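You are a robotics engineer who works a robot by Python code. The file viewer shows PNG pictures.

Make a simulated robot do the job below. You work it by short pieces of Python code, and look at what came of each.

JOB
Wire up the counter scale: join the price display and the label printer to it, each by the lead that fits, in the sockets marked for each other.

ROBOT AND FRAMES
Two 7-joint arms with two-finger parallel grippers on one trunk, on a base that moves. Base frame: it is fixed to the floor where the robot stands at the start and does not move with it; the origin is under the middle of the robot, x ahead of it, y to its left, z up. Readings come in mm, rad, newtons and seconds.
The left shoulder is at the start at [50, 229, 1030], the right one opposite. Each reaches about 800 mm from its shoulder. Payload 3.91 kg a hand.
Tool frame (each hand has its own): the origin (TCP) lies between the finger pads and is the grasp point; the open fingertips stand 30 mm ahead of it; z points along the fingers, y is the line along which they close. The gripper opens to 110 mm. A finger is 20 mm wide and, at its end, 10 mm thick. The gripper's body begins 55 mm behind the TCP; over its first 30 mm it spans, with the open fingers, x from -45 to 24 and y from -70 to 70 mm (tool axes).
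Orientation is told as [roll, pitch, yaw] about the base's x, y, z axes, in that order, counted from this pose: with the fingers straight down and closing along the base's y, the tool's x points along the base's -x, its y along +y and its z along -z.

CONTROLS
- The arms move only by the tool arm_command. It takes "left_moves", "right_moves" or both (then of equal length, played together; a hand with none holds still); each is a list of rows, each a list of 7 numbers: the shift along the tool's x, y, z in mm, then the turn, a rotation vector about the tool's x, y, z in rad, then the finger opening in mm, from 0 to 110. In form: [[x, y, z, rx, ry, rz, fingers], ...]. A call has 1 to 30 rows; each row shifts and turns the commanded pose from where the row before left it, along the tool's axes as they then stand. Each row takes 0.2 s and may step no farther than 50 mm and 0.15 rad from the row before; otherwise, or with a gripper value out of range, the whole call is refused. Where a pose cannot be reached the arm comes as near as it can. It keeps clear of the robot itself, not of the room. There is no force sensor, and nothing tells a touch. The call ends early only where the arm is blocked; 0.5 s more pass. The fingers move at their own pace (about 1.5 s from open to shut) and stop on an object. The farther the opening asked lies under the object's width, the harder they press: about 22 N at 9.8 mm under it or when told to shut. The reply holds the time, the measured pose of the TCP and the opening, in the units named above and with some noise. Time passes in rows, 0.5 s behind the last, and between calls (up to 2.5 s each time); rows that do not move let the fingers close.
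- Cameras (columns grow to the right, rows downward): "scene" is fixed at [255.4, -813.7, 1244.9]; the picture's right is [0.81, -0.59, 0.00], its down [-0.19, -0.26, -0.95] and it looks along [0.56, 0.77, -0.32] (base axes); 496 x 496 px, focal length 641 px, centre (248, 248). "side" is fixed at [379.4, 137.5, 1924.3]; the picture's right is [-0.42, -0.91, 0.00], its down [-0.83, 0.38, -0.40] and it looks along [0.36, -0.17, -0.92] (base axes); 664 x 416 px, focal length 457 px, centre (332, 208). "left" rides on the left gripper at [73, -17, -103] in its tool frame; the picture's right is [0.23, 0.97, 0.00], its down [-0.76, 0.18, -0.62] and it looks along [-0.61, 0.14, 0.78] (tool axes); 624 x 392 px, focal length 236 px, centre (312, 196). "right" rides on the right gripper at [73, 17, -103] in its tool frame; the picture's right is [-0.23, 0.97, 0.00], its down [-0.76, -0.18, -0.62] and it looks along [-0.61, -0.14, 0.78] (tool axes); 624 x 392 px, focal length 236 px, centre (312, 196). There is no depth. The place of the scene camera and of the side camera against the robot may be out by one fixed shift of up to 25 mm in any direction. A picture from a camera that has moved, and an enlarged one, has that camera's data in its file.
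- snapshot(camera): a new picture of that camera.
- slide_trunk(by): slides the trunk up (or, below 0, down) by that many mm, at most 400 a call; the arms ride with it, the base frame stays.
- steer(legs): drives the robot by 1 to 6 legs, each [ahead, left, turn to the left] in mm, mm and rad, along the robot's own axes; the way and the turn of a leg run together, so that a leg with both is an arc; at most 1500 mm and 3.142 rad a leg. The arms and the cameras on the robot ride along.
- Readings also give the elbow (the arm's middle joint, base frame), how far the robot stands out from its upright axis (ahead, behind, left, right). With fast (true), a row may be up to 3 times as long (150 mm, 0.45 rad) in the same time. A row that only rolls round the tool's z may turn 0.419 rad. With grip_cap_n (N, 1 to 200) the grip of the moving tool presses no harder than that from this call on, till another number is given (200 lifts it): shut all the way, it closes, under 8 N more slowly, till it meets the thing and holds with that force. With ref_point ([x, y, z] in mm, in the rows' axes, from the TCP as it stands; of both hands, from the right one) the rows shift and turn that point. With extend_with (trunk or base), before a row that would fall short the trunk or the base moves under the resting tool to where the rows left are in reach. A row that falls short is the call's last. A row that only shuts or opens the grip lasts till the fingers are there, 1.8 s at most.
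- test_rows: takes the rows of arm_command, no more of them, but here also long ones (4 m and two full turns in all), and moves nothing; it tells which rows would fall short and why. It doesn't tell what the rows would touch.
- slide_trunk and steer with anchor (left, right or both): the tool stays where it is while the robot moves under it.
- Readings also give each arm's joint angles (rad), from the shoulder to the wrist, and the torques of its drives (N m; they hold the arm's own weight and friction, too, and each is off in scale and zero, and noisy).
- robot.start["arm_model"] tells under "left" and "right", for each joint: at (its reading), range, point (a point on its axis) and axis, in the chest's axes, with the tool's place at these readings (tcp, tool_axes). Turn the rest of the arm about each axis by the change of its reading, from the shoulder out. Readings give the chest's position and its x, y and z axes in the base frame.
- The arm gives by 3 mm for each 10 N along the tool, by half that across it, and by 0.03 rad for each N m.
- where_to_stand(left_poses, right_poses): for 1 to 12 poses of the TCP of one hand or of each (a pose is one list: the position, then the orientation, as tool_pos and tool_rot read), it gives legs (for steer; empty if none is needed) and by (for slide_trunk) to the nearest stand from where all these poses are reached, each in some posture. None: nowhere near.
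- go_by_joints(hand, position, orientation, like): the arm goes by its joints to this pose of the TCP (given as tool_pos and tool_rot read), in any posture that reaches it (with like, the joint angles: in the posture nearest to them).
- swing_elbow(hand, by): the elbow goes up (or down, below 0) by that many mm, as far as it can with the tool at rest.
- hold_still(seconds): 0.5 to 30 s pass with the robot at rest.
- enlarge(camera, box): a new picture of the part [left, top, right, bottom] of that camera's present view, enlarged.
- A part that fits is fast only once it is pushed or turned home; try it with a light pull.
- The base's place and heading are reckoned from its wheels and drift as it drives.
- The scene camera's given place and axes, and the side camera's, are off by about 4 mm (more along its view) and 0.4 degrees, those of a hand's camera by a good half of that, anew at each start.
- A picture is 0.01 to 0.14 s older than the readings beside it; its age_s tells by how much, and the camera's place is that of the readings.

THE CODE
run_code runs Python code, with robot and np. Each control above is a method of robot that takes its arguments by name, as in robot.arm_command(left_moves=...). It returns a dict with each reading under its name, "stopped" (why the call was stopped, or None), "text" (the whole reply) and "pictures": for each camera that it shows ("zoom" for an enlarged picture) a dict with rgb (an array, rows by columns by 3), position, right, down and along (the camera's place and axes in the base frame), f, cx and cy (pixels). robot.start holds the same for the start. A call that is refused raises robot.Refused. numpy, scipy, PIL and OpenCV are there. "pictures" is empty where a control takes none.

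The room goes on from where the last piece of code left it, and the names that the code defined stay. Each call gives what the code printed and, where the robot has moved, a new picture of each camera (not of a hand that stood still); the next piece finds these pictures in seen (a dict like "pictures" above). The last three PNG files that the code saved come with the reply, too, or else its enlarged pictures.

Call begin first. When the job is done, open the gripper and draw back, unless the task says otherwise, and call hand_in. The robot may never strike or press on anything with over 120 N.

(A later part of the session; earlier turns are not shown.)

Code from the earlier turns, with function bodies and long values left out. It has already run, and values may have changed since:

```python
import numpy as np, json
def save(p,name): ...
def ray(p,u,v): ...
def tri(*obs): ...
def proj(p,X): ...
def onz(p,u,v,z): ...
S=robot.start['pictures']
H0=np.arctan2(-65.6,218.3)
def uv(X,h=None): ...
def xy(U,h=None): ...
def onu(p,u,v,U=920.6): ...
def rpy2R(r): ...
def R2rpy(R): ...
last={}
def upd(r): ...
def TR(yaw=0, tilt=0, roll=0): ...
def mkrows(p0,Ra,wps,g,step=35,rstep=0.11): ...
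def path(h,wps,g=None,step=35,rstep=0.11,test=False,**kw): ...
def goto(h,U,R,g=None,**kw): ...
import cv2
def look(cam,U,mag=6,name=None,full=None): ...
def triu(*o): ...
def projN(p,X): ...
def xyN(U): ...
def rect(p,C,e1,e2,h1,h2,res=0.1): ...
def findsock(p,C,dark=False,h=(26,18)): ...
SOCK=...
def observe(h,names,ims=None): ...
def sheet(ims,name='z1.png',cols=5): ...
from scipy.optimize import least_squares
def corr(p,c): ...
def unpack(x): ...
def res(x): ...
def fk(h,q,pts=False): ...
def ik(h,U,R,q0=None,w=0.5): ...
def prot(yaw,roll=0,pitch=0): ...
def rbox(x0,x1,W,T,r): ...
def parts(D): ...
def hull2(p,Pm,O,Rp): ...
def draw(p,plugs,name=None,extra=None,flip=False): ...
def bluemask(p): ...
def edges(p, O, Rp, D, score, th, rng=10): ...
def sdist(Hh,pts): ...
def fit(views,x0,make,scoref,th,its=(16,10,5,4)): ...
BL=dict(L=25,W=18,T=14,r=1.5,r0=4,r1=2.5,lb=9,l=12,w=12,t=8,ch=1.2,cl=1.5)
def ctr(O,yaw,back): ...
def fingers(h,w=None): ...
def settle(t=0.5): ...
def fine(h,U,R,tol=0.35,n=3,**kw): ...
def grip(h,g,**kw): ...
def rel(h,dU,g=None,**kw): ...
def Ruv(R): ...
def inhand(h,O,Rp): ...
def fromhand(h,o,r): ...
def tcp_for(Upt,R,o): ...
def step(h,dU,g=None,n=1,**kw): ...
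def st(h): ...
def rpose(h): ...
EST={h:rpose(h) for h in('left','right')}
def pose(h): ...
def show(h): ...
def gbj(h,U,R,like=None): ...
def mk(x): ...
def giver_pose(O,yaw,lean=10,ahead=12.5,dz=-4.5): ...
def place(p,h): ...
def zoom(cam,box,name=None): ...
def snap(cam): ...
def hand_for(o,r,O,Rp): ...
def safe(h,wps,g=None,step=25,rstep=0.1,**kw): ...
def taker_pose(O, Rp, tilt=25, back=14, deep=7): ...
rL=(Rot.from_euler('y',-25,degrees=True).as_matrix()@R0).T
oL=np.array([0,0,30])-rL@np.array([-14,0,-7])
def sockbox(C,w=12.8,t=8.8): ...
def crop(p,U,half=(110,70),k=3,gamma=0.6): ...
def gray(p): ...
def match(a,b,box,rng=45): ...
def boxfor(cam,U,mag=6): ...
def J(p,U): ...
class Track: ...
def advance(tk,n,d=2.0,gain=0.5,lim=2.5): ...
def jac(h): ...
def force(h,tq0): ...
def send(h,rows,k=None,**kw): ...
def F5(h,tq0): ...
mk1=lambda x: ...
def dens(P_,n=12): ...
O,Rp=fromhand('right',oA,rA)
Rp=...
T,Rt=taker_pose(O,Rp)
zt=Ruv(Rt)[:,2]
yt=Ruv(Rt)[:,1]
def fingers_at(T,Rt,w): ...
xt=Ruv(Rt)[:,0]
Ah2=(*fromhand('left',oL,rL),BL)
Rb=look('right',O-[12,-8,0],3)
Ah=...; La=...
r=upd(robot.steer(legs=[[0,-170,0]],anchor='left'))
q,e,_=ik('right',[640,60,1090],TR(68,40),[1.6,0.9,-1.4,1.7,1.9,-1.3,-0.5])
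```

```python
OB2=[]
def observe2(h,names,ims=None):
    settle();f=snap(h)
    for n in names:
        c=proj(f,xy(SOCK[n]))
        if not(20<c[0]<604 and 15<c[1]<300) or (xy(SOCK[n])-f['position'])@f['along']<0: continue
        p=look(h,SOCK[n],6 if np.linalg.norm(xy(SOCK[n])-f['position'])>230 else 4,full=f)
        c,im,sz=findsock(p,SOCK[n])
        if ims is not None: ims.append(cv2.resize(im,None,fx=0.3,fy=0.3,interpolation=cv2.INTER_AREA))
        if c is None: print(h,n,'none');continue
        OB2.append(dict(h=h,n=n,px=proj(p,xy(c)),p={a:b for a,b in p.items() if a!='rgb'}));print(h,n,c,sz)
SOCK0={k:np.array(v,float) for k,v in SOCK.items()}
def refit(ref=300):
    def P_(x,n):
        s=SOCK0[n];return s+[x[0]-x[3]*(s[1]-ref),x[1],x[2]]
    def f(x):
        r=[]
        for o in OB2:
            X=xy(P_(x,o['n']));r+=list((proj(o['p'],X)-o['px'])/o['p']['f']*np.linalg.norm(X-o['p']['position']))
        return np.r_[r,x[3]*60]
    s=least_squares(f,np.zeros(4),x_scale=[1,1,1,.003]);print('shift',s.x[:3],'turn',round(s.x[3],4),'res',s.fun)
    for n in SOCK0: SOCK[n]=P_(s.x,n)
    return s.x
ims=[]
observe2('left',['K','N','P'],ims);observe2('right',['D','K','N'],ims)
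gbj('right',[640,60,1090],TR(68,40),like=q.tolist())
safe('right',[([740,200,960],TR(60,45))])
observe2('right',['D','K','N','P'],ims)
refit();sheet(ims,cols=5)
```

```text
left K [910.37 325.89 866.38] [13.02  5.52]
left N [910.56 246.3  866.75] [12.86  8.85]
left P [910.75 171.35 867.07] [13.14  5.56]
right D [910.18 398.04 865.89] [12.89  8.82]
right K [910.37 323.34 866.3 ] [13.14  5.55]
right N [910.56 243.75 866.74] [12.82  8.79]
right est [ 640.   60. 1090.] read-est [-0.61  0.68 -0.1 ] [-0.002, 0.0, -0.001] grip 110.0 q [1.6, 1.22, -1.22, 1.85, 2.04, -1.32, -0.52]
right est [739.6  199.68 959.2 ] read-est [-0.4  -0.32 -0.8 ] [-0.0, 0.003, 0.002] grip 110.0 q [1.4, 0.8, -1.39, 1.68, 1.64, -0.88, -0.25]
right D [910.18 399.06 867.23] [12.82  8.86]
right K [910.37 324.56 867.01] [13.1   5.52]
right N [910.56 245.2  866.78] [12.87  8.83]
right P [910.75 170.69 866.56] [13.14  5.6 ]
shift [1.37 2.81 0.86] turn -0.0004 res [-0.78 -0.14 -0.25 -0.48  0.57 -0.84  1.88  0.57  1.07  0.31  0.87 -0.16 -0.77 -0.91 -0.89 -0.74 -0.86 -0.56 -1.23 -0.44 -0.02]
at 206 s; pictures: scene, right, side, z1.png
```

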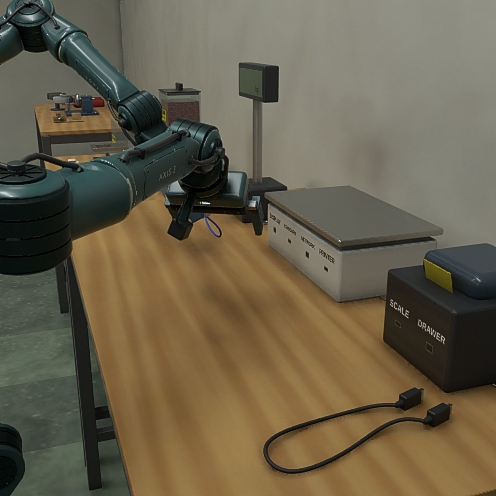

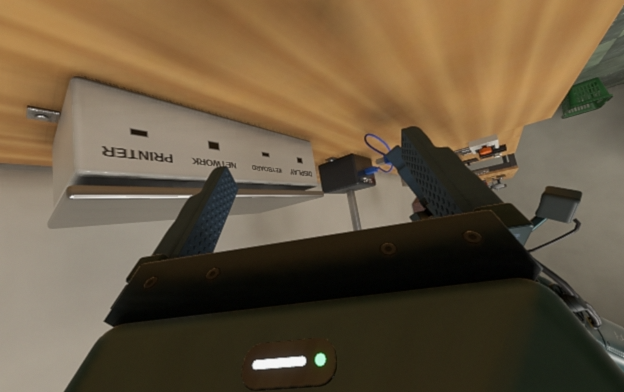

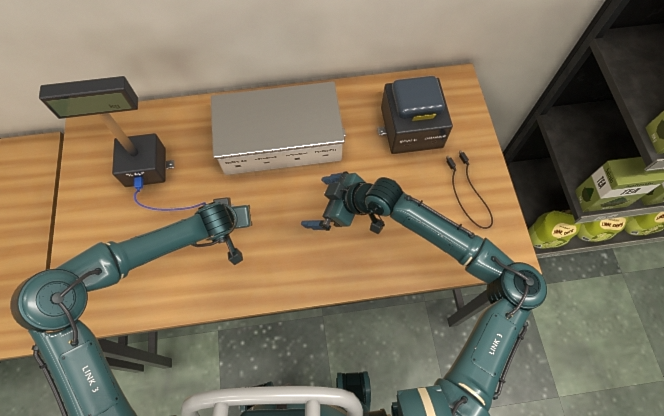

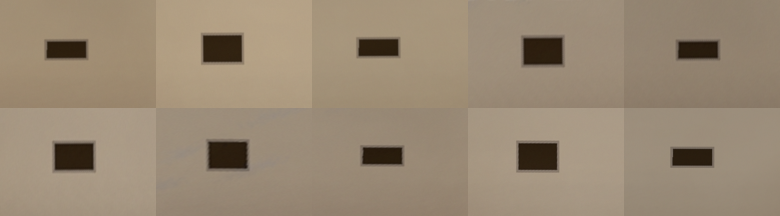

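```python
C=SOCK['D'].copy();print(C)
safe('left',[hand_for(oL,rL,C+[-70,0,15],prot(0,0)),hand_for(oL,rL,C+[-21,0,0],prot(0,0))],step=12)
safe('right',[([780,245,930],TR(68,45)),([803,265,890],TR(68,45))]);settle()
def compare(C,D,w,t,own='left',obs='right',o=None,r=None):
    global La,Rb,Ah
    Ah=(*fromhand(own,oL if o is None else o,rL if r is None else r),D);print('model rel',C-Ah[0])
    La=crop(look(own,C-[9,0,0],6),C-[8,0,0],(156,98),2,0.8);Rb=crop(look(obs,C-[14,0,0],6),C-[12,0,0],(104,65),3,0.8)
    sheet([La['rgb'],draw(La,[Ah],None,[sockbox(C,w,t)])],'z1.png',1)
    sheet([Rb['rgb'],draw(Rb,[Ah],None,[sockbox(C,w,t)])],'z2.png',1)
compare(C,BL,12.8,8.8)
```

```text
[911.58 399.8  865.78]
left est [863.81 400.1  885.38] read-est [-0.1   0.3  -0.58] [-0.002, 0.001, 0.001] grip 17.3 q [1.72, 0.16, -2.12, 0.95, -1.46, 0.93, -2.3]
right est [803.4  264.91 890.  ] read-est [ 0.4  -0.09  0.  ] [0.0, -0.001, -0.001] grip 110.0 q [1.29, 0.45, -1.36, 1.2, 1.74, -0.87, -0.64]
model rel [21.11 -0.28  0.6 ]
at 211 s; pictures: scene, right, left, side, z1.png, z2.png
```

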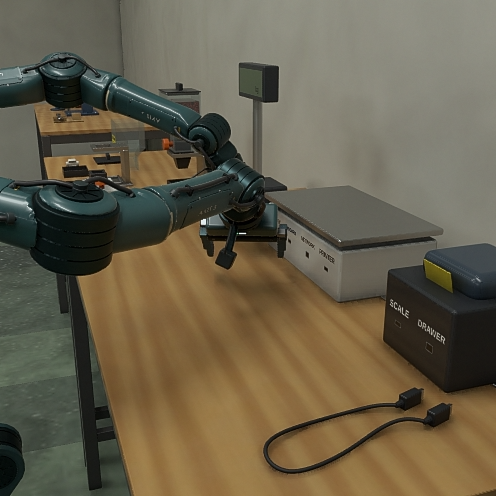

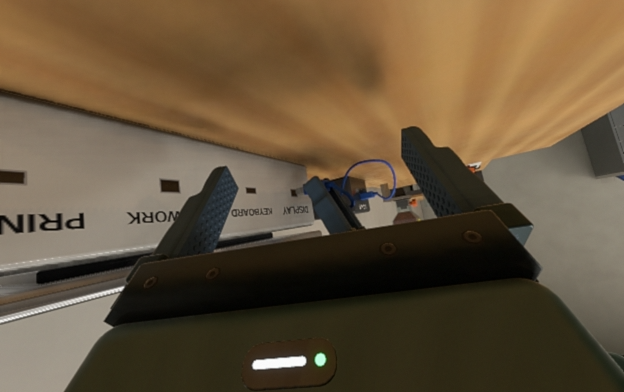

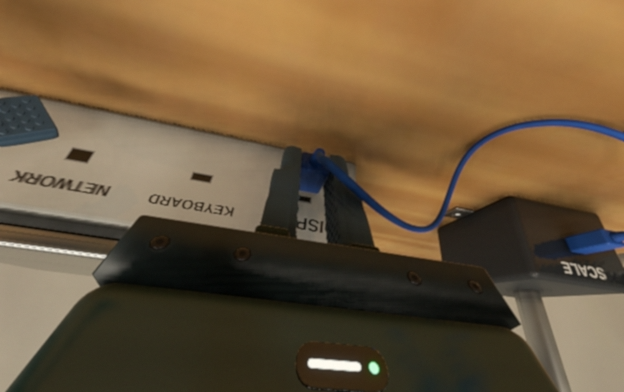

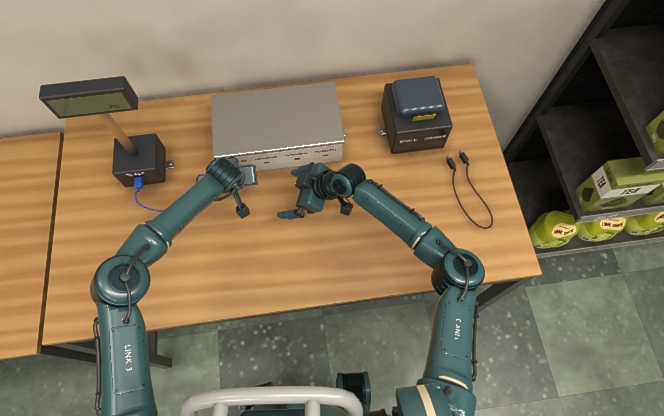

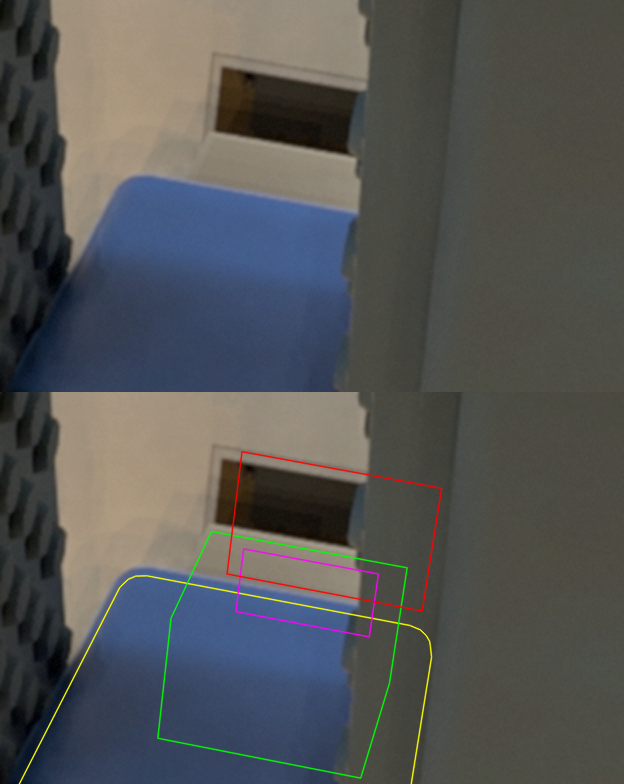

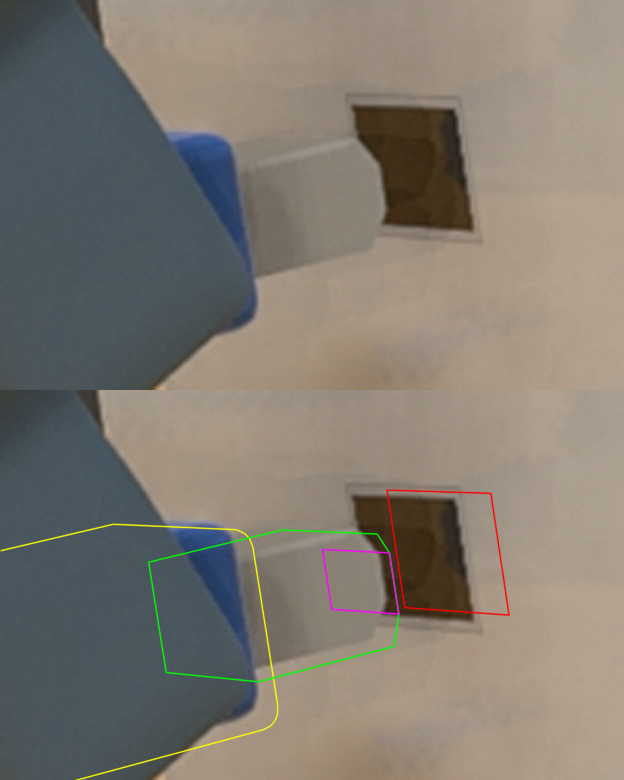

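```python
def solve(C,d1,d2):
    A=np.r_[J(La,C),J(Rb,C)];y=np.r_[d1,d2];x=np.linalg.lstsq(A,y,rcond=None)[0];print('corr',x,'res',A@x-y);return C-Ah[0]+x
rel0=solve(C,[-18,15],[-16,13]);print(rel0)
tk=Track(C,rel0,'left','right',C+[0,9,21],C+[0,-14,21],Ah[0]+[-24,-19,12],(30,24),(35,25));tk.show('z1.png')
tk()
tq0=np.array(last['left_joint torques'])
step('left',[3,rel0[1],rel0[2]],k=0);r=tk()
for i in range(2):
    if max(abs(r[1]),abs(r[2]))>0.3: step('left',[0.7,0.8*r[1],0.8*r[2]],k=0);r=tk()
tk.pic('z2.png')
```

```text
corr [-0.93  0.91 -0.81] res [ 0.05 -0.14 -0.06  0.16]
[20.18  0.62 -0.2 ]
rel [20.19  0.62 -0.21] res 0.0 (1.0, 1.0, 1.0) drift [-0.01 -0.01] read-est [-0.54  1.42  0.72] tq [16.76, 1.02, 4.96, -2.49, -0.33]
rel [17.15 -0.35 -0.46] res 0.7 (1.0, 0.98, 0.97) drift [ 0.54 -0.87] read-est [0.45 2.1  0.82] tq [16.38, 0.66, 4.76, -2.08, -0.25]
rel [16.2   0.22  0.82] res 1.2 (0.99, 1.0, 0.97) drift [ 0.94 -0.79] read-est [ 0.42  0.5  -0.41] tq [16.98, 0.75, 4.62, -2.15, -0.34]
rel [15.16 -0.28 -0.34] res 1.4 (1.0, 0.99, 0.96) drift [ 0.23 -0.94] read-est [ 0.18 -0.48 -0.27] tq [16.76, 0.68, 4.65, -1.86, -0.36]
at 213 s; pictures: scene, left, side, z1.png, z2.png
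```

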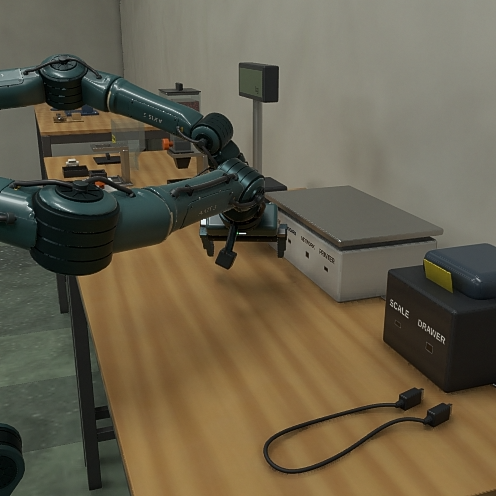

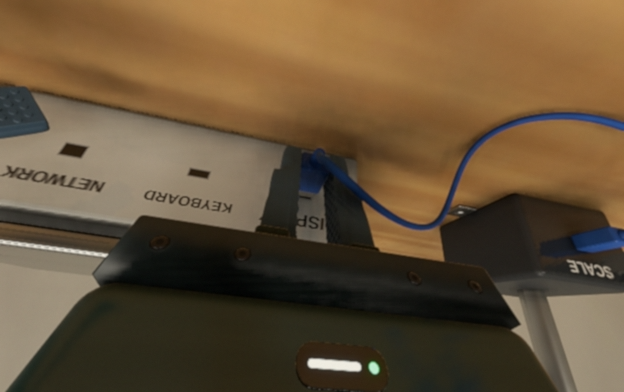

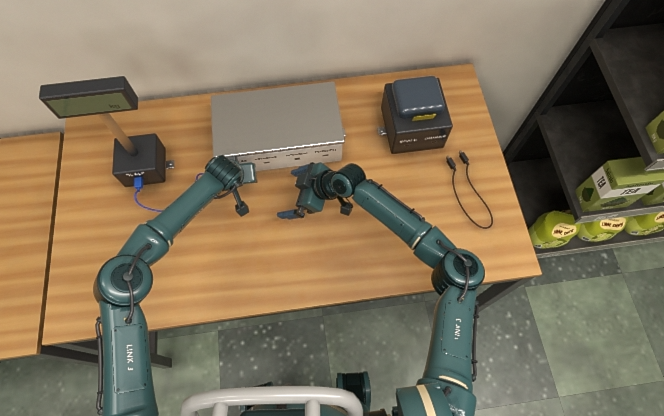

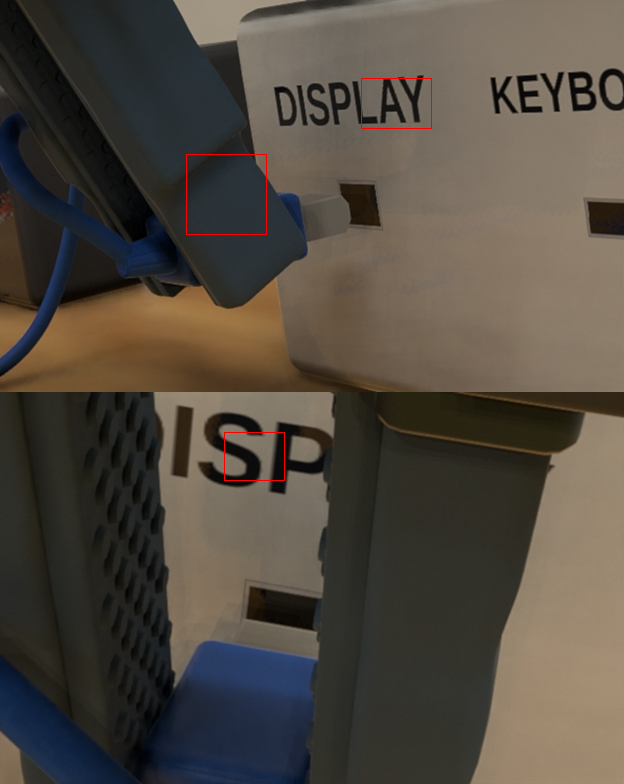

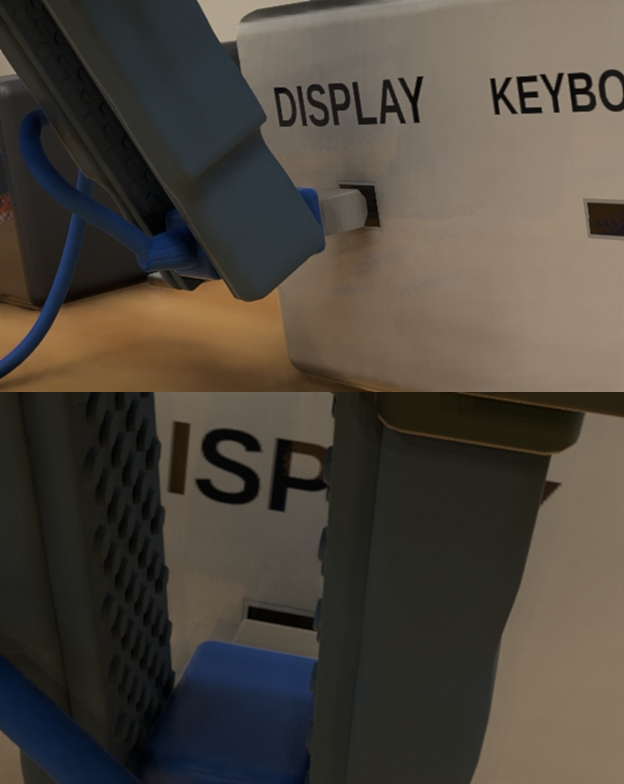

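```python
def push(tk,tq0,n,d=2.0,fmax=17,gain=0.35):
    for i in range(n):
        r=tk.now.copy();g=gain if r[0]>tk.rel[0]-10 else 0
        step(tk.own,[d,np.clip(g*r[1],-.4,.4),np.clip(g*r[2],-.4,.4)],k=0);r2=tk();F=F5(tk.own,tq0);print('   moved',round(r[0]-r2[0],2),'F',F)
        if F[0]>fmax or (F[0]>9 and r2[0]>8): break
tq0=np.array([16.7,0.7,4.68,-2.03,-0.32,0,0])
push(tk,tq0,12);tk.pic('z1.png')
```

```text
rel [13.55  0.51  0.34] res 1.3 (1.0, 0.98, 0.96) drift [ 0.69 -0.41] read-est [ 0.47  1.35 -0.95] tq [16.56, 0.57, 4.91, -2.42, -0.28]
   moved 1.61 F [ 2.11 -0.91 -0.76]
rel [11.8   0.05 -0.05] res 1.3 (0.99, 0.99, 0.96) drift [ 0.13 -0.85] read-est [ 0.67  0.47 -0.57] tq [16.99, 0.76, 4.9, -2.5, -0.23]
   moved 1.76 F [ 0.81 -0.24  0.36]
rel [10.46  0.03 -0.01] res 1.7 (0.99, 0.98, 0.96) drift [-0.35 -1.29] read-est [-0.08  1.15 -0.75] tq [17.22, 0.74, 5.29, -3.05, -0.4]
   moved 1.34 F [ 4.38 -1.4  -0.32]
rel [ 9.32  0.05 -0.01] res 1.5 (0.99, 0.99, 0.96) drift [-0.71 -2.08] read-est [-1.52  0.68  0.45] tq [17.66, 1.32, 4.59, -3.12, -0.64]
   moved 1.14 F [3.19 0.44 0.32]
rel [6.89 0.05 0.04] res 2.0 (0.99, 0.99, 0.95) drift [-0.04 -1.13] read-est [-0.31  1.44 -0.45] tq [17.61, 0.82, 4.53, -2.94, -0.62]
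   moved 2.43 F [ 3.63 -0.16 -0.15]
rel [ 5.93  0.1  -0.  ] res 2.1 (0.98, 0.98, 0.94) drift [-1.92 -2.79] read-est [-1.73  1.61  0.35] tq [17.72, 0.78, 5.26, -3.46, -0.73]
   moved 0.96 F [ 7.74 -1.89 -0.9 ]
rel [ 4.87  0.31 -0.03] res 1.9 (0.98, 0.98, 0.93) drift [-2.8  -3.39] read-est [-2.35  0.14 -0.55] tq [18.36, 0.81, 5.02, -4.22, -0.96]
   moved 1.06 F [11.17 -2.14 -1.41]
rel [ 15.84   3.92 -10.68] res 53.2 (0.96, 0.97, 0.9) drift [-1.68 -3.08] read-est [-1.81 -0.66 -0.45] tq [18.21, 1.17, 4.12, -3.58, -0.96]
   moved -10.96 F [ 6.53  0.22 -0.56]
rel [ 14.32   3.9  -10.46] res 52.7 (0.94, 0.96, 0.89) drift [-2.48 -2.89] read-est [-2.57  0.36 -0.25] tq [18.38, 0.83, 4.52, -3.99, -0.93]
   moved 1.51 F [ 9.53 -1.2  -1.15]
at 217 s; pictures: scene, left, side, z1.png
```

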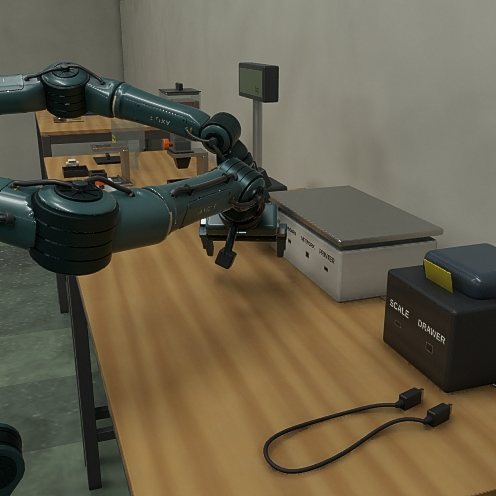

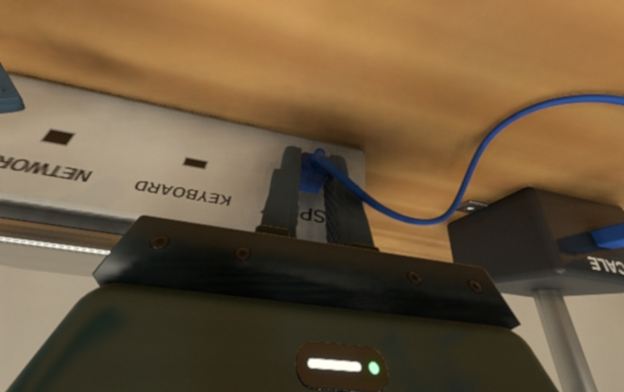

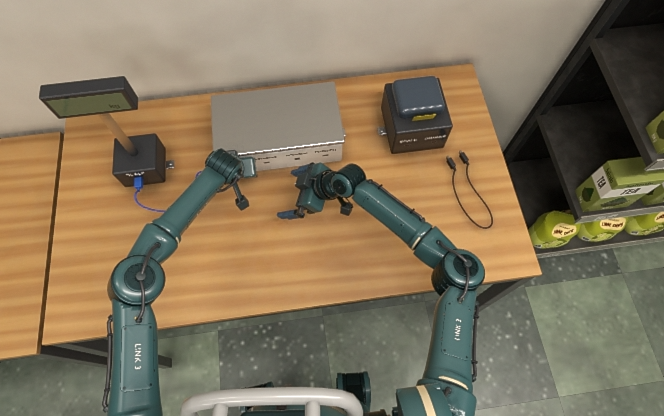

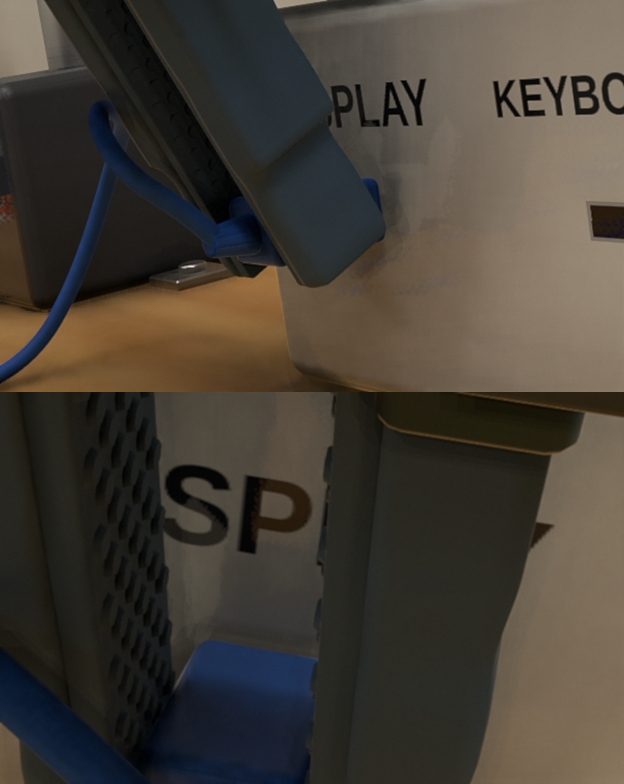

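```python
def match(a,b,box,rng=45,guess=(0,0)):
    l,t,r,bt=map(int,box);T=a[t:bt,l:r];gx,gy=int(round(guess[0])),int(round(guess[1]));L=max(l+gx-rng,0);Tp=max(t+gy-rng,0)
    m=cv2.matchTemplate(b[Tp:bt+gy+rng,L:r+gx+rng],T,cv2.TM_CCOEFF_NORMED)
    j,i=np.unravel_index(m.argmax(),m.shape);d=[0,0]
    if 0<i<m.shape[1]-1 and 0<j<m.shape[0]-1:
        d=[(m[j,i-1]-m[j,i+1])/(2*(m[j,i-1]-2*m[j,i]+m[j,i+1])),(m[j-1,i]-m[j+1,i])/(2*(m[j-1,i]-2*m[j,i]+m[j+1,i]))]
    return np.array([L+i+d[0]-l,Tp+j+d[1]-t]),round(float(m.max()),2)
def _call(s):
    s.q1=zoom(s.own,s.b1);s.q2=zoom(s.obs,s.b2);g1=gray(s.q1);g2=gray(s.q2)
    m=lambda x:(proj(s.p1,xy(s.o+x))-proj(s.p1,xy(s.o)),proj(s.p2,xy(s.pp-x))-proj(s.p2,xy(s.pp)))
    e1,e3=m(getattr(s,'now',s.rel)-s.rel)
    d1,m1=match(s.g1,g1,s.t1,30,e1);d2,m2=match(s.g2,g2,s.t2,15);d3,m3=match(s.g2,g2,s.t3,22,e3+d2)
    r=least_squares(lambda x:np.r_[m(x)[0]-d1,m(x)[1]-(d3-d2)],np.zeros(3));s.now=s.rel+r.x
    print('rel',s.now,'res',round(float(abs(r.fun).max()),1),(m1,m2,m3),'drift',d2)
    return s.now
Track.__call__=_call
tk.now=np.array([0.5,0,0]);tk()
step('left',[0,-0.4,0.4],k=0)
push(tk,tq0,4,d=1.6,fmax=17)
tk.pic('z1.png')
```

```text
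rel [0.8  0.37 0.1 ] res 1.7 (0.94, 0.96, 0.84) drift [-2.48 -2.89]
rel [0.01 0.38 0.19] res 1.7 (0.95, 0.97, 0.85) drift [-3.9  -4.86]
   moved 0.79 F [10.62 -1.49 -1.98]
rel [-0.2   0.4   0.16] res 1.2 (0.94, 0.97, 0.84) drift [-5.11 -4.8 ]
   moved 0.21 F [14.27 -2.31 -0.44]
rel [-0.26  0.47  0.14] res 1.2 (0.94, 0.96, 0.82) drift [-6.32 -5.99]
   moved 0.06 F [17.7  -3.01 -0.07]
at 219 s; pictures: scene, side, z1.png
```

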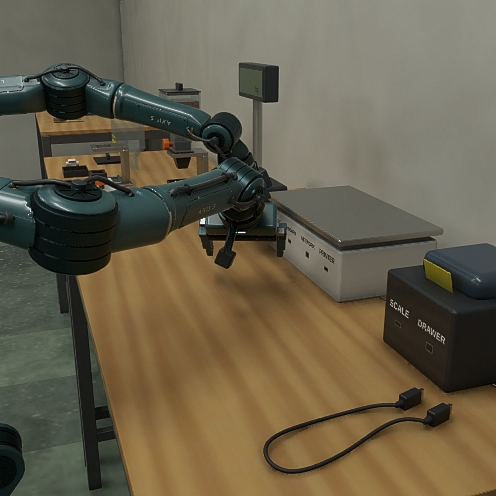

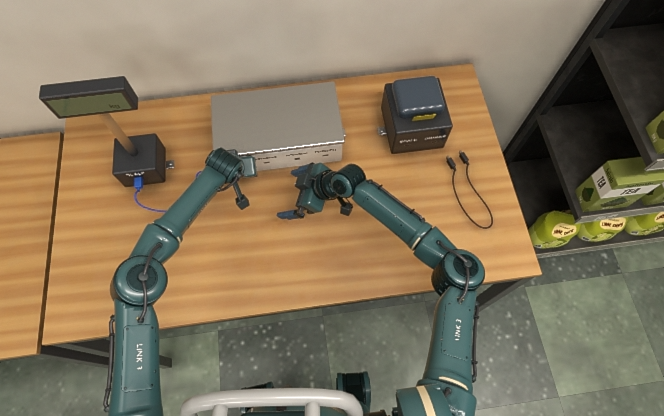

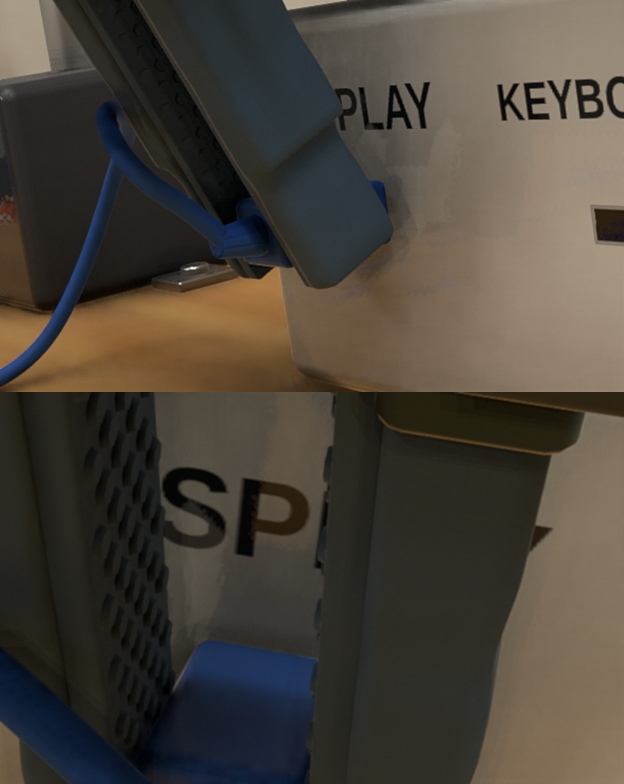

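```python
def finish(tk,tq0,first=-5):
    h=tk.own
    for d in(first,-1.5,-1,-1,-1,-1):
        step(h,[d,0,0],k=0);tk();F=F5(h,tq0);print('  ',d,'F',F)
        if F[0]<-3: break
    pulled=tk.now[0]
    step(h,[5.5,0,0],k=0,n=2);tk();print('   F',F5(h,tq0))
    step(h,[-3.4,0,0],k=0);tk();print('   F',F5(h,tq0))
    return pulled
if finish(tk,tq0)<0.8:
    grip('left',30)
    step('left',[-2,0,40],n=5);step('left',[-25,0,35],n=3);show('left');settle()
Rb=look('right',C-[20,0,0],6);draw(Rb,[],'z1.png',flip=True)
La=look('left',C-[20,0,0],4);draw(La,[],'z2.png',flip=True);
```

```text
rel [-0.09  0.47  0.21] res 1.6 (0.94, 0.96, 0.84) drift [-0.6  -3.28]
   -5 F [ 4.94  0.96 -0.86]
rel [0.03 0.4  0.21] res 1.7 (0.95, 0.96, 0.85) drift [ 1.43 -1.46]
   -1.5 F [3.55 1.3  0.14]
rel [0.08 0.37 0.27] res 2.0 (0.95, 0.97, 0.85) drift [ 0.89 -0.73]
   -1 F [-2.37  2.29  1.36]
rel [0.1  0.33 0.29] res 2.2 (0.95, 0.97, 0.86) drift [ 1.69 -0.03]
   -1 F [-5.79  2.78  2.22]
rel [-0.05  0.4   0.22] res 1.5 (0.95, 0.97, 0.85) drift [-3.77 -3.96]
   F [ 8.4  -0.53 -0.45]
rel [0.07 0.39 0.31] res 2.1 (0.95, 0.97, 0.86) drift [-0.15 -1.77]
   F [ 2.14 -0.39 -1.79]
left est [884.61 400.73 885.45] read-est [ 0.35  0.53 -2.65] [-0.002, -0.0, -0.001] grip 30.1 q [1.66, 0.1, -2.09, 0.77, -1.43, 0.95, -2.41]
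left est [857.   400.72 959.84] read-est [-1.25  0.11 -0.64] [-0.001, -0.001, 0.0] grip 30.0 q [1.85, 0.21, -2.06, 1.03, -1.43, 1.04, -2.31]
at 225 s; pictures: scene, left, side, z1.png, z2.png
```

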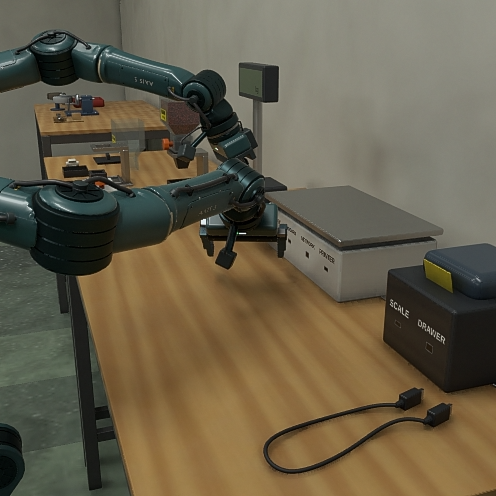

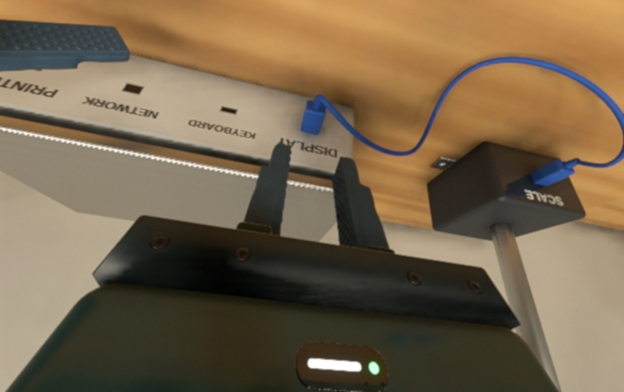

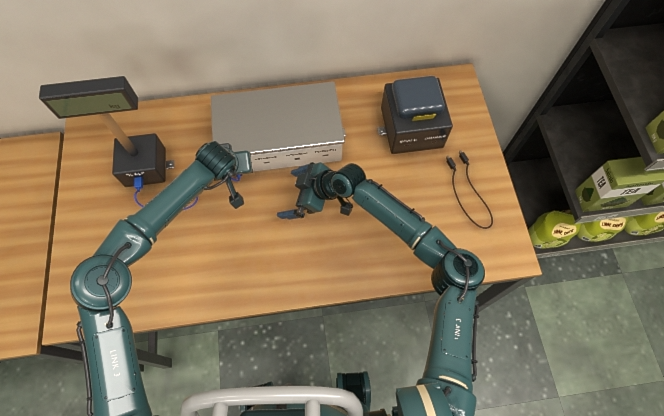

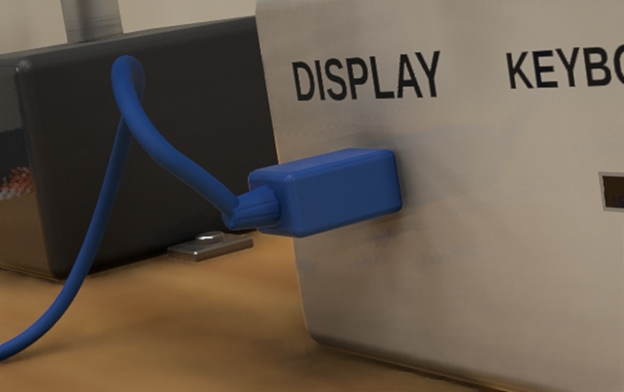

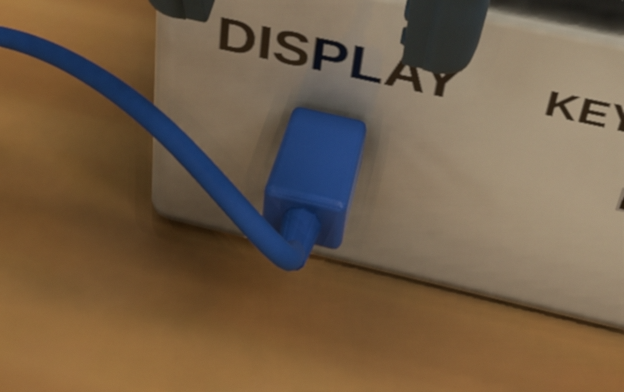

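```python
safe('left',[([760,430,1030],TR(0,25)),([640,480,1080],TR(0,10))],g=34)
safe('right',[([760,230,980],TR(68,40)),([620,120,1090],TR(30,15)),([600,60,1090],TR(-10,10))],g=30);settle()
for q_ in[(505,155),(545,250),(664,238)]:
    print(q_,[uv(onz(S['side'],*q_,z)) for z in(20,150)])
fr=snap('right');draw(fr,[],'z1.png')
zs=zoom('side',[430,0,664,300],'z2.png')
```

```text
left est [ 640.89  480.06 1080.05] read-est [0.89 0.06 0.05] [-0.0, -0.002, -0.001] grip 34.0 q [2.34, 0.7, -2.04, 1.83, -1.15, 1.4, -2.14]
right est [ 600.02   59.8  1090.7 ] read-est [ 0.02 -0.2   0.7 ] [0.003, -0.002, -0.001] grip 29.6 q [1.99, 1.0, -1.5, 1.97, 1.79, -1.79, 1.16]
(505, 155) [array([1303.03, -731.86,   20.  ]), array([1236.18, -665.45,  150.  ])]
(545, 250) [array([ 816.76, -767.75,   20.  ]), array([ 783.11, -698.9 ,  150.  ])]
(664, 238) [array([  797.62, -1306.33,    20.  ]), array([  765.27, -1200.71,   150.  ])]
at 233 s; pictures: scene, right, left, side, z1.png, z2.png
```

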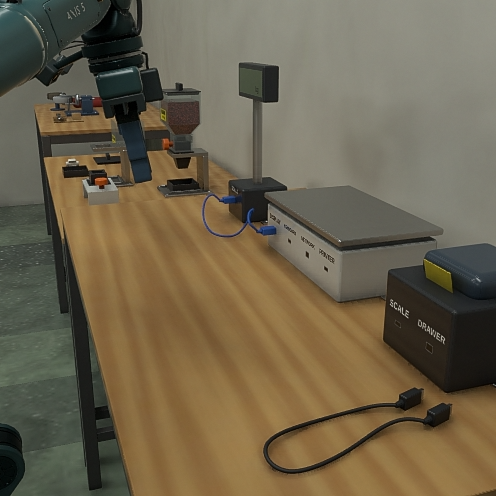

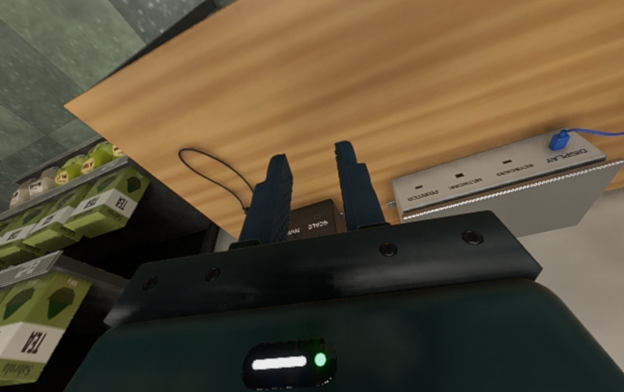

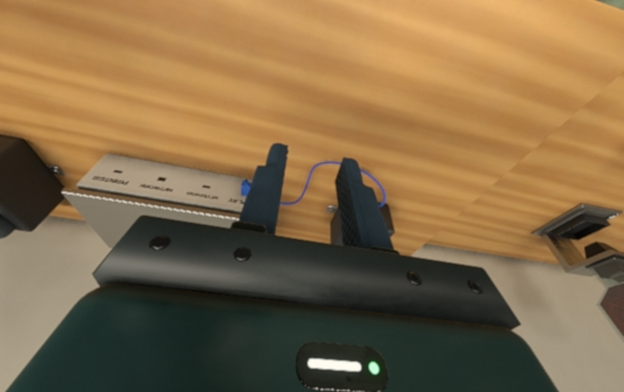

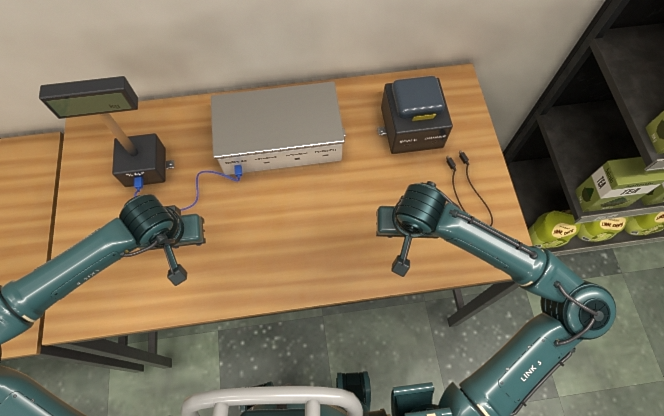

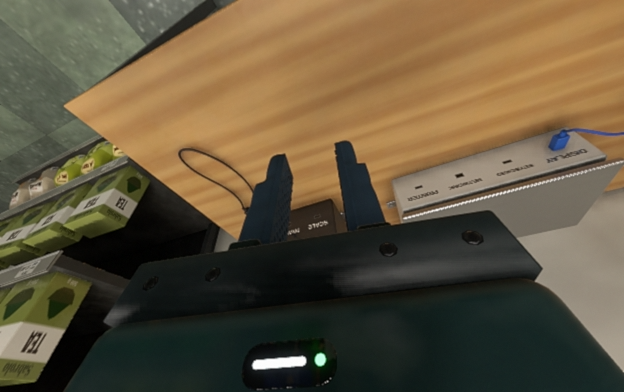

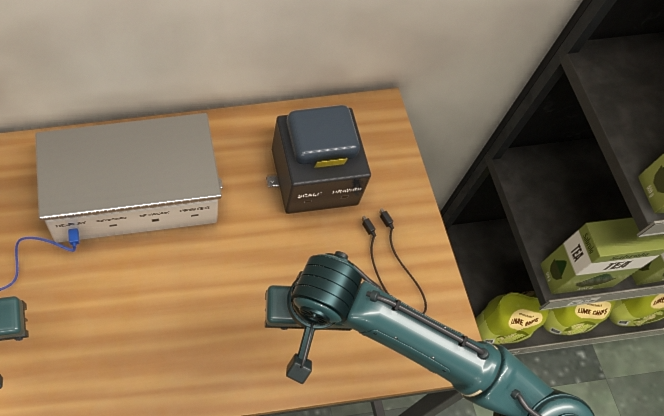

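```python
r=upd(robot.steer(legs=[[0,-360,0]]));print(uv([*last['robot x, y, heading'][:2],0]),last['robot x, y, heading'][2]-H0)
EST['right']=rpose('right');EST['left']=rpose('left')
SOCK0['pS']=np.array([911.3,-49.,864.9]);SOCK['pS']=SOCK0['pS']+[1.4,2.8,.9]
OB2.clear();ims=[]
safe('left',[([740,150,970],TR(0,30))],g=110)
safe('right',[([720,-130,980],TR(0,25))],g=110)
observe2('left',['K','N','P','pS'],ims);observe2('right',['N','P','pS'],ims)
safe('left',[([800,160,920],TR(-20,35))])
safe('right',[([780,-100,930],TR(20,35))])
observe2('left',['K','N','P','pS'],ims);observe2('right',['N','P','pS'],ims)
sheet(ims,cols=5)
```

```text
[184.06 -52.03   0.  ] -0.013080981838772432
left est [739.95 149.36 969.  ] read-est [-0.05 -0.64 -1.  ] [0.0, 0.0, -0.0] grip 110.1 q [2.09, 0.71, -2.18, 1.8, -1.74, 0.98, -1.99]
right est [ 720.97 -129.44  979.05] read-est [ 0.97  0.56 -0.95] [0.001, 0.002, -0.0] grip 109.9 q [1.72, 0.46, -1.64, 1.68, 1.3, -1.4, 1.24]
left K none
left N [911.91 253.16 861.95] [12.82  8.84]
left P [912.07 178.08 862.59] [13.12  5.54]
left pS [912.7  -40.95 864.34] [13.08  5.5 ]
right P [912.07 180.46 864.28] [13.49  5.74]
right pS [912.7  -40.23 865.99] [13.24  5.55]
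left est [799.86 160.48 920.9 ] read-est [-0.14  0.48  0.9 ] [0.002, -0.001, -0.004] grip 110.1 q [1.89, 0.73, -2.15, 1.56, -1.66, 0.67, -2.56]
right est [778.92 -99.57 930.15] read-est [-1.08  0.43  0.15] [-0.003, -0.002, -0.001] grip 109.9 q [1.61, 0.43, -1.7, 1.54, 1.14, -1.04, 0.9]
left K [911.74 332.34 861.9 ] [13.17  5.57]
left N [911.91 252.72 862.28] [12.9   8.91]
left P [912.07 177.9  862.62] [13.16  5.6 ]
left pS none
right N [911.91 255.92 864.13] [13.1  9. ]
right P [912.07 179.88 864.34] [13.33  5.64]
right pS [912.7  -40.31 864.94] [13.19  5.6 ]
at 245 s; pictures: scene, right, left, side, z1.png
```

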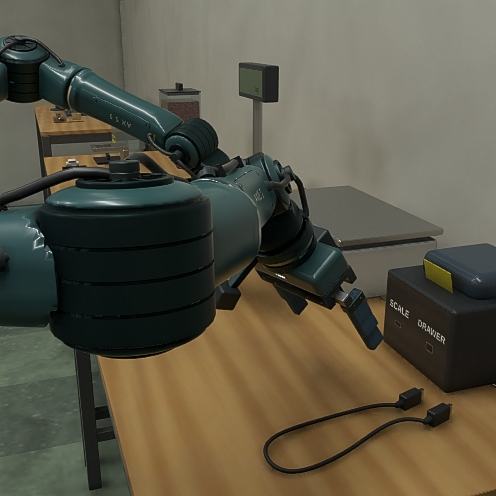

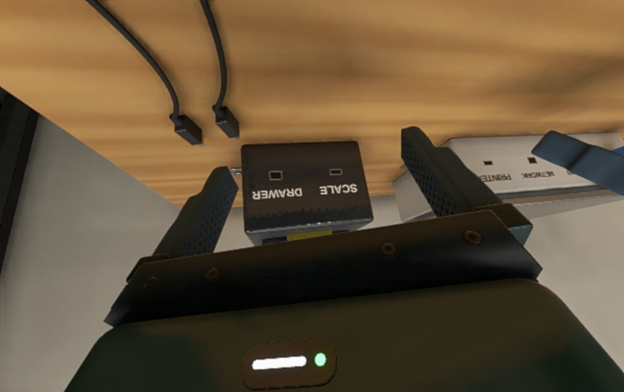

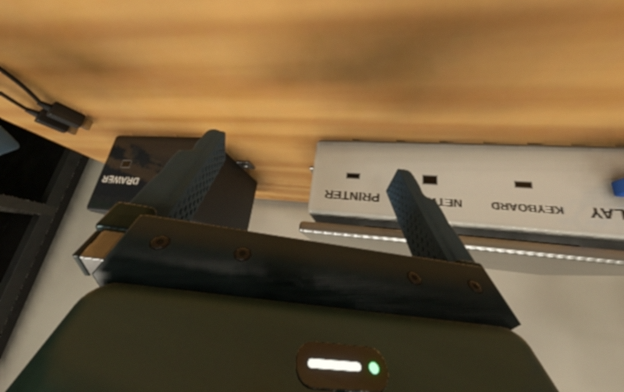

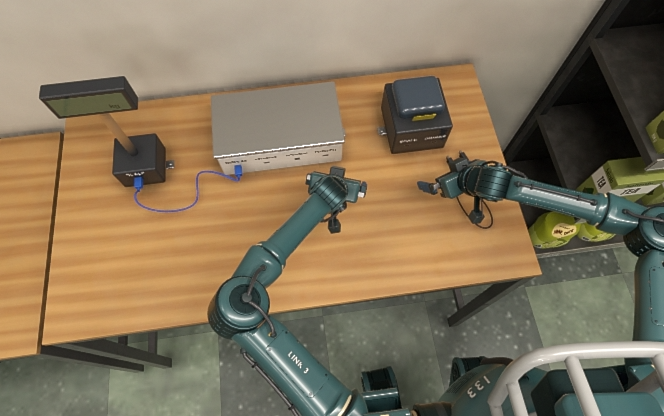

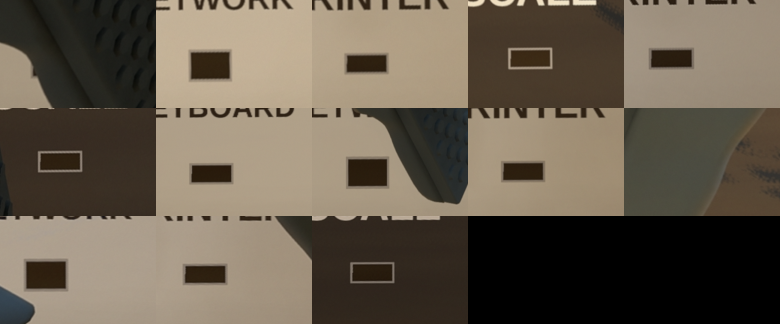

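```python
SOCK0['pS'][1]=-51
xs=refit(100);print(SOCK)
Lb=look('left',[868,-165,829],6,'z1.png');Rb1=look('right',[868,-165,829],4,'z2.png')
safe('right',[([790,-150,950],TR(17,25)),([835,-175,905],TR(17,25))],g=26);settle()
Rb2=look('right',[868,-165,829],3,'z3.png')
```

```text
shift [-0.19 10.14 -0.37] turn 0.0064 res [ 0.35  1.24 -0.27  0.76 -0.3  -0.23 -2.39 -0.67 -1.   -1.53  2.85  1.87  0.65  1.31 -0.47  1.01 -0.02 -0.77 -0.2  -0.69 -0.44 -0.61  0.38]
{'D': array([908.1 , 407.13, 864.55]), 'K': array([908.77, 332.14, 864.55]), 'N': array([909.47, 252.55, 864.55]), 'P': array([910.13, 177.61, 864.55]), 'dS': array([905.85, 661.13, 864.55]), 'pS': array([912.07, -40.86, 864.53])}
right est [ 835.13 -175.12  904.65] read-est [ 0.13 -0.12 -0.35] [0.002, -0.001, -0.0] grip 25.4 q [1.54, 0.41, -1.64, 1.15, 1.38, -1.09, 0.5]
at 248 s; pictures: scene, right, side, z1.png, z2.png, z3.png
```

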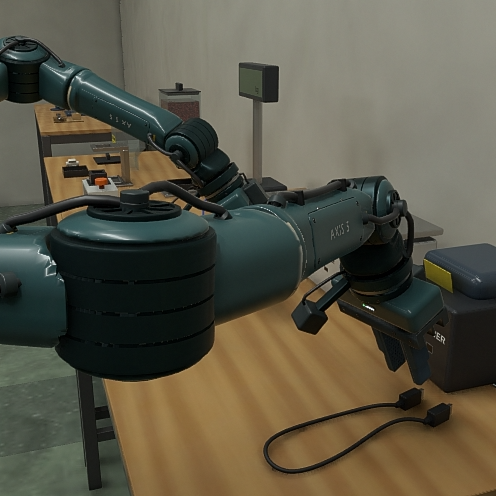

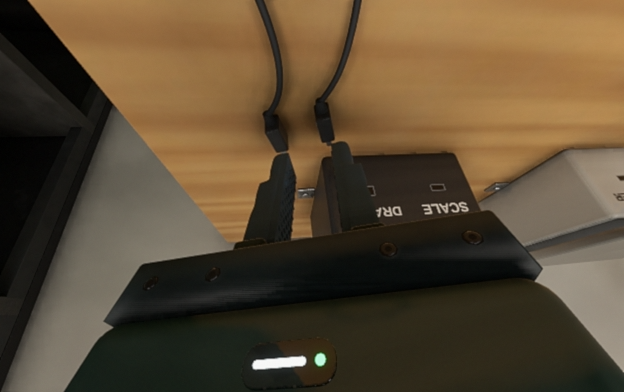

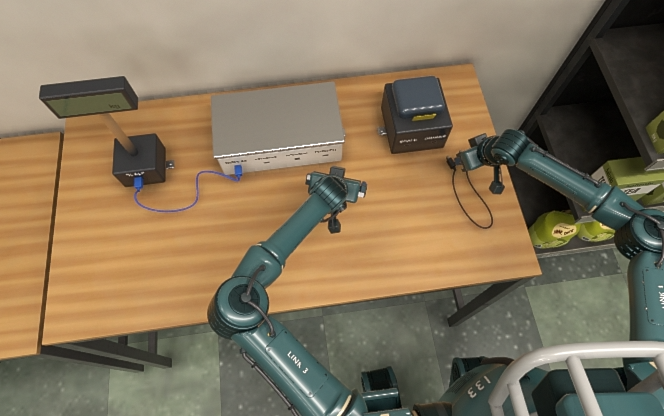

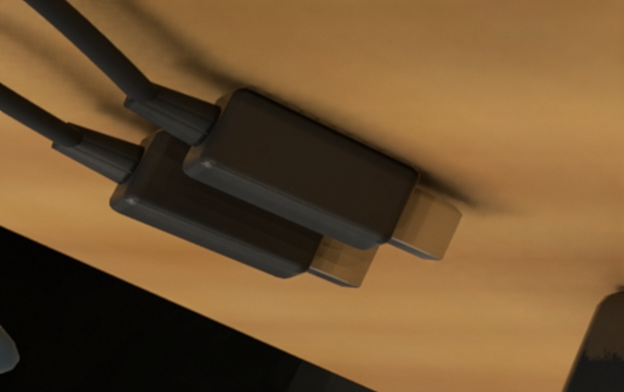

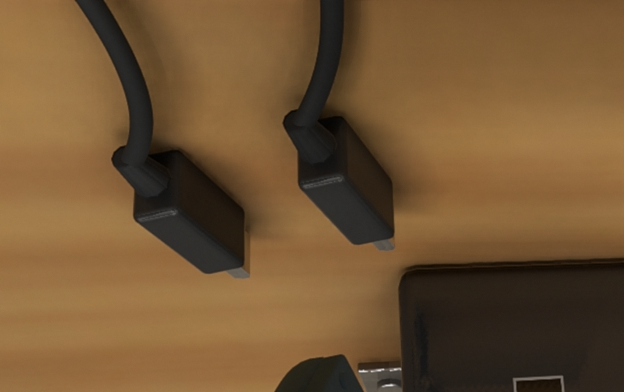

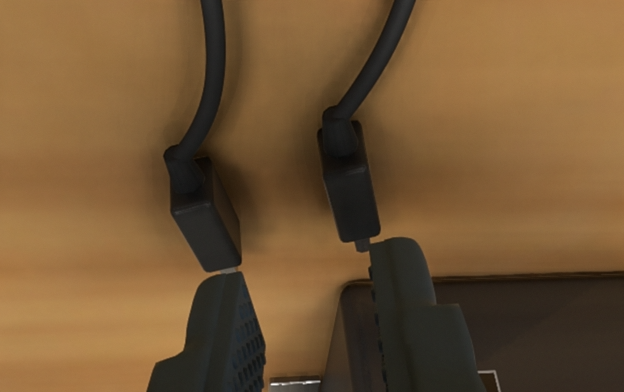

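```python
def darkmask(p):
    a=np.asarray(p['rgb']).astype(np.float32);return cv2.GaussianBlur(a[...,2]-a[...,0],(0,0),0.8)
BK=dict(L=26,W=18,T=11,r=1.5,r0=4,r1=2.5,lb=10,l=9,w=12.3,t=4.8,ch=1.2,cl=1.5)
print(triu((Lb,385,243),(Rb1,383,239),(Rb2,362,240)),triu((Lb,130,98),(Rb1,295,118),(Rb2,335,114)))
print(triu((Lb,300,272),(Rb1,226,269),(Rb2,223,268)),triu((Lb,60,137),(Rb1,125,153),(Rb2,175,153)))
print('tip',triu((Lb,440,259),(Rb1,388,250),(Rb2,363,252)))
```

```text
(array([ 875.03, -150.43,  836.74]), [1.39, 0.81, 1.62]) (array([ 838.04, -162.51,  830.23]), [0.17, 0.73, 0.82])
(array([ 886.52, -190.05,  836.97]), [1.37, 0.3, 1.28]) (array([ 850.06, -200.69,  829.81]), [0.57, 0.75, 1.14])
tip (array([ 883.47, -149.32,  834.64]), [1.18, 0.15, 1.23])
at 248 s; pictures: none, as the robot has not moved
```

```python
def mk(x):
    D=dict(BK,L=x[0],W=x[1],T=x[2])
    return [(np.array([x[4],x[5],x[3]]),prot(x[6],90),D),(np.array([x[7],x[8],x[3]]),prot(x[9],90),D)]
x=fit([Lb,Rb1,Rb2],[27,18,11,829.3,875.3,-151,17,886.6,-190,17],mk,darkmask,-25,its=(10,6,5,4))
draw(Lb,mk(x),'z1.png');draw(Rb1,mk(x),'z2.png');draw(Rb2,mk(x),'z3.png');xb=x.copy()
```

```text
fit [  28.18   17.43   11.29  828.68  875.82 -151.49   17.1   887.65 -190.27   16.32] rms px 1.03 [[70, 52], [60, 65], [61, 48]]
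at 248 s; pictures: z1.png, z2.png, z3.png
```

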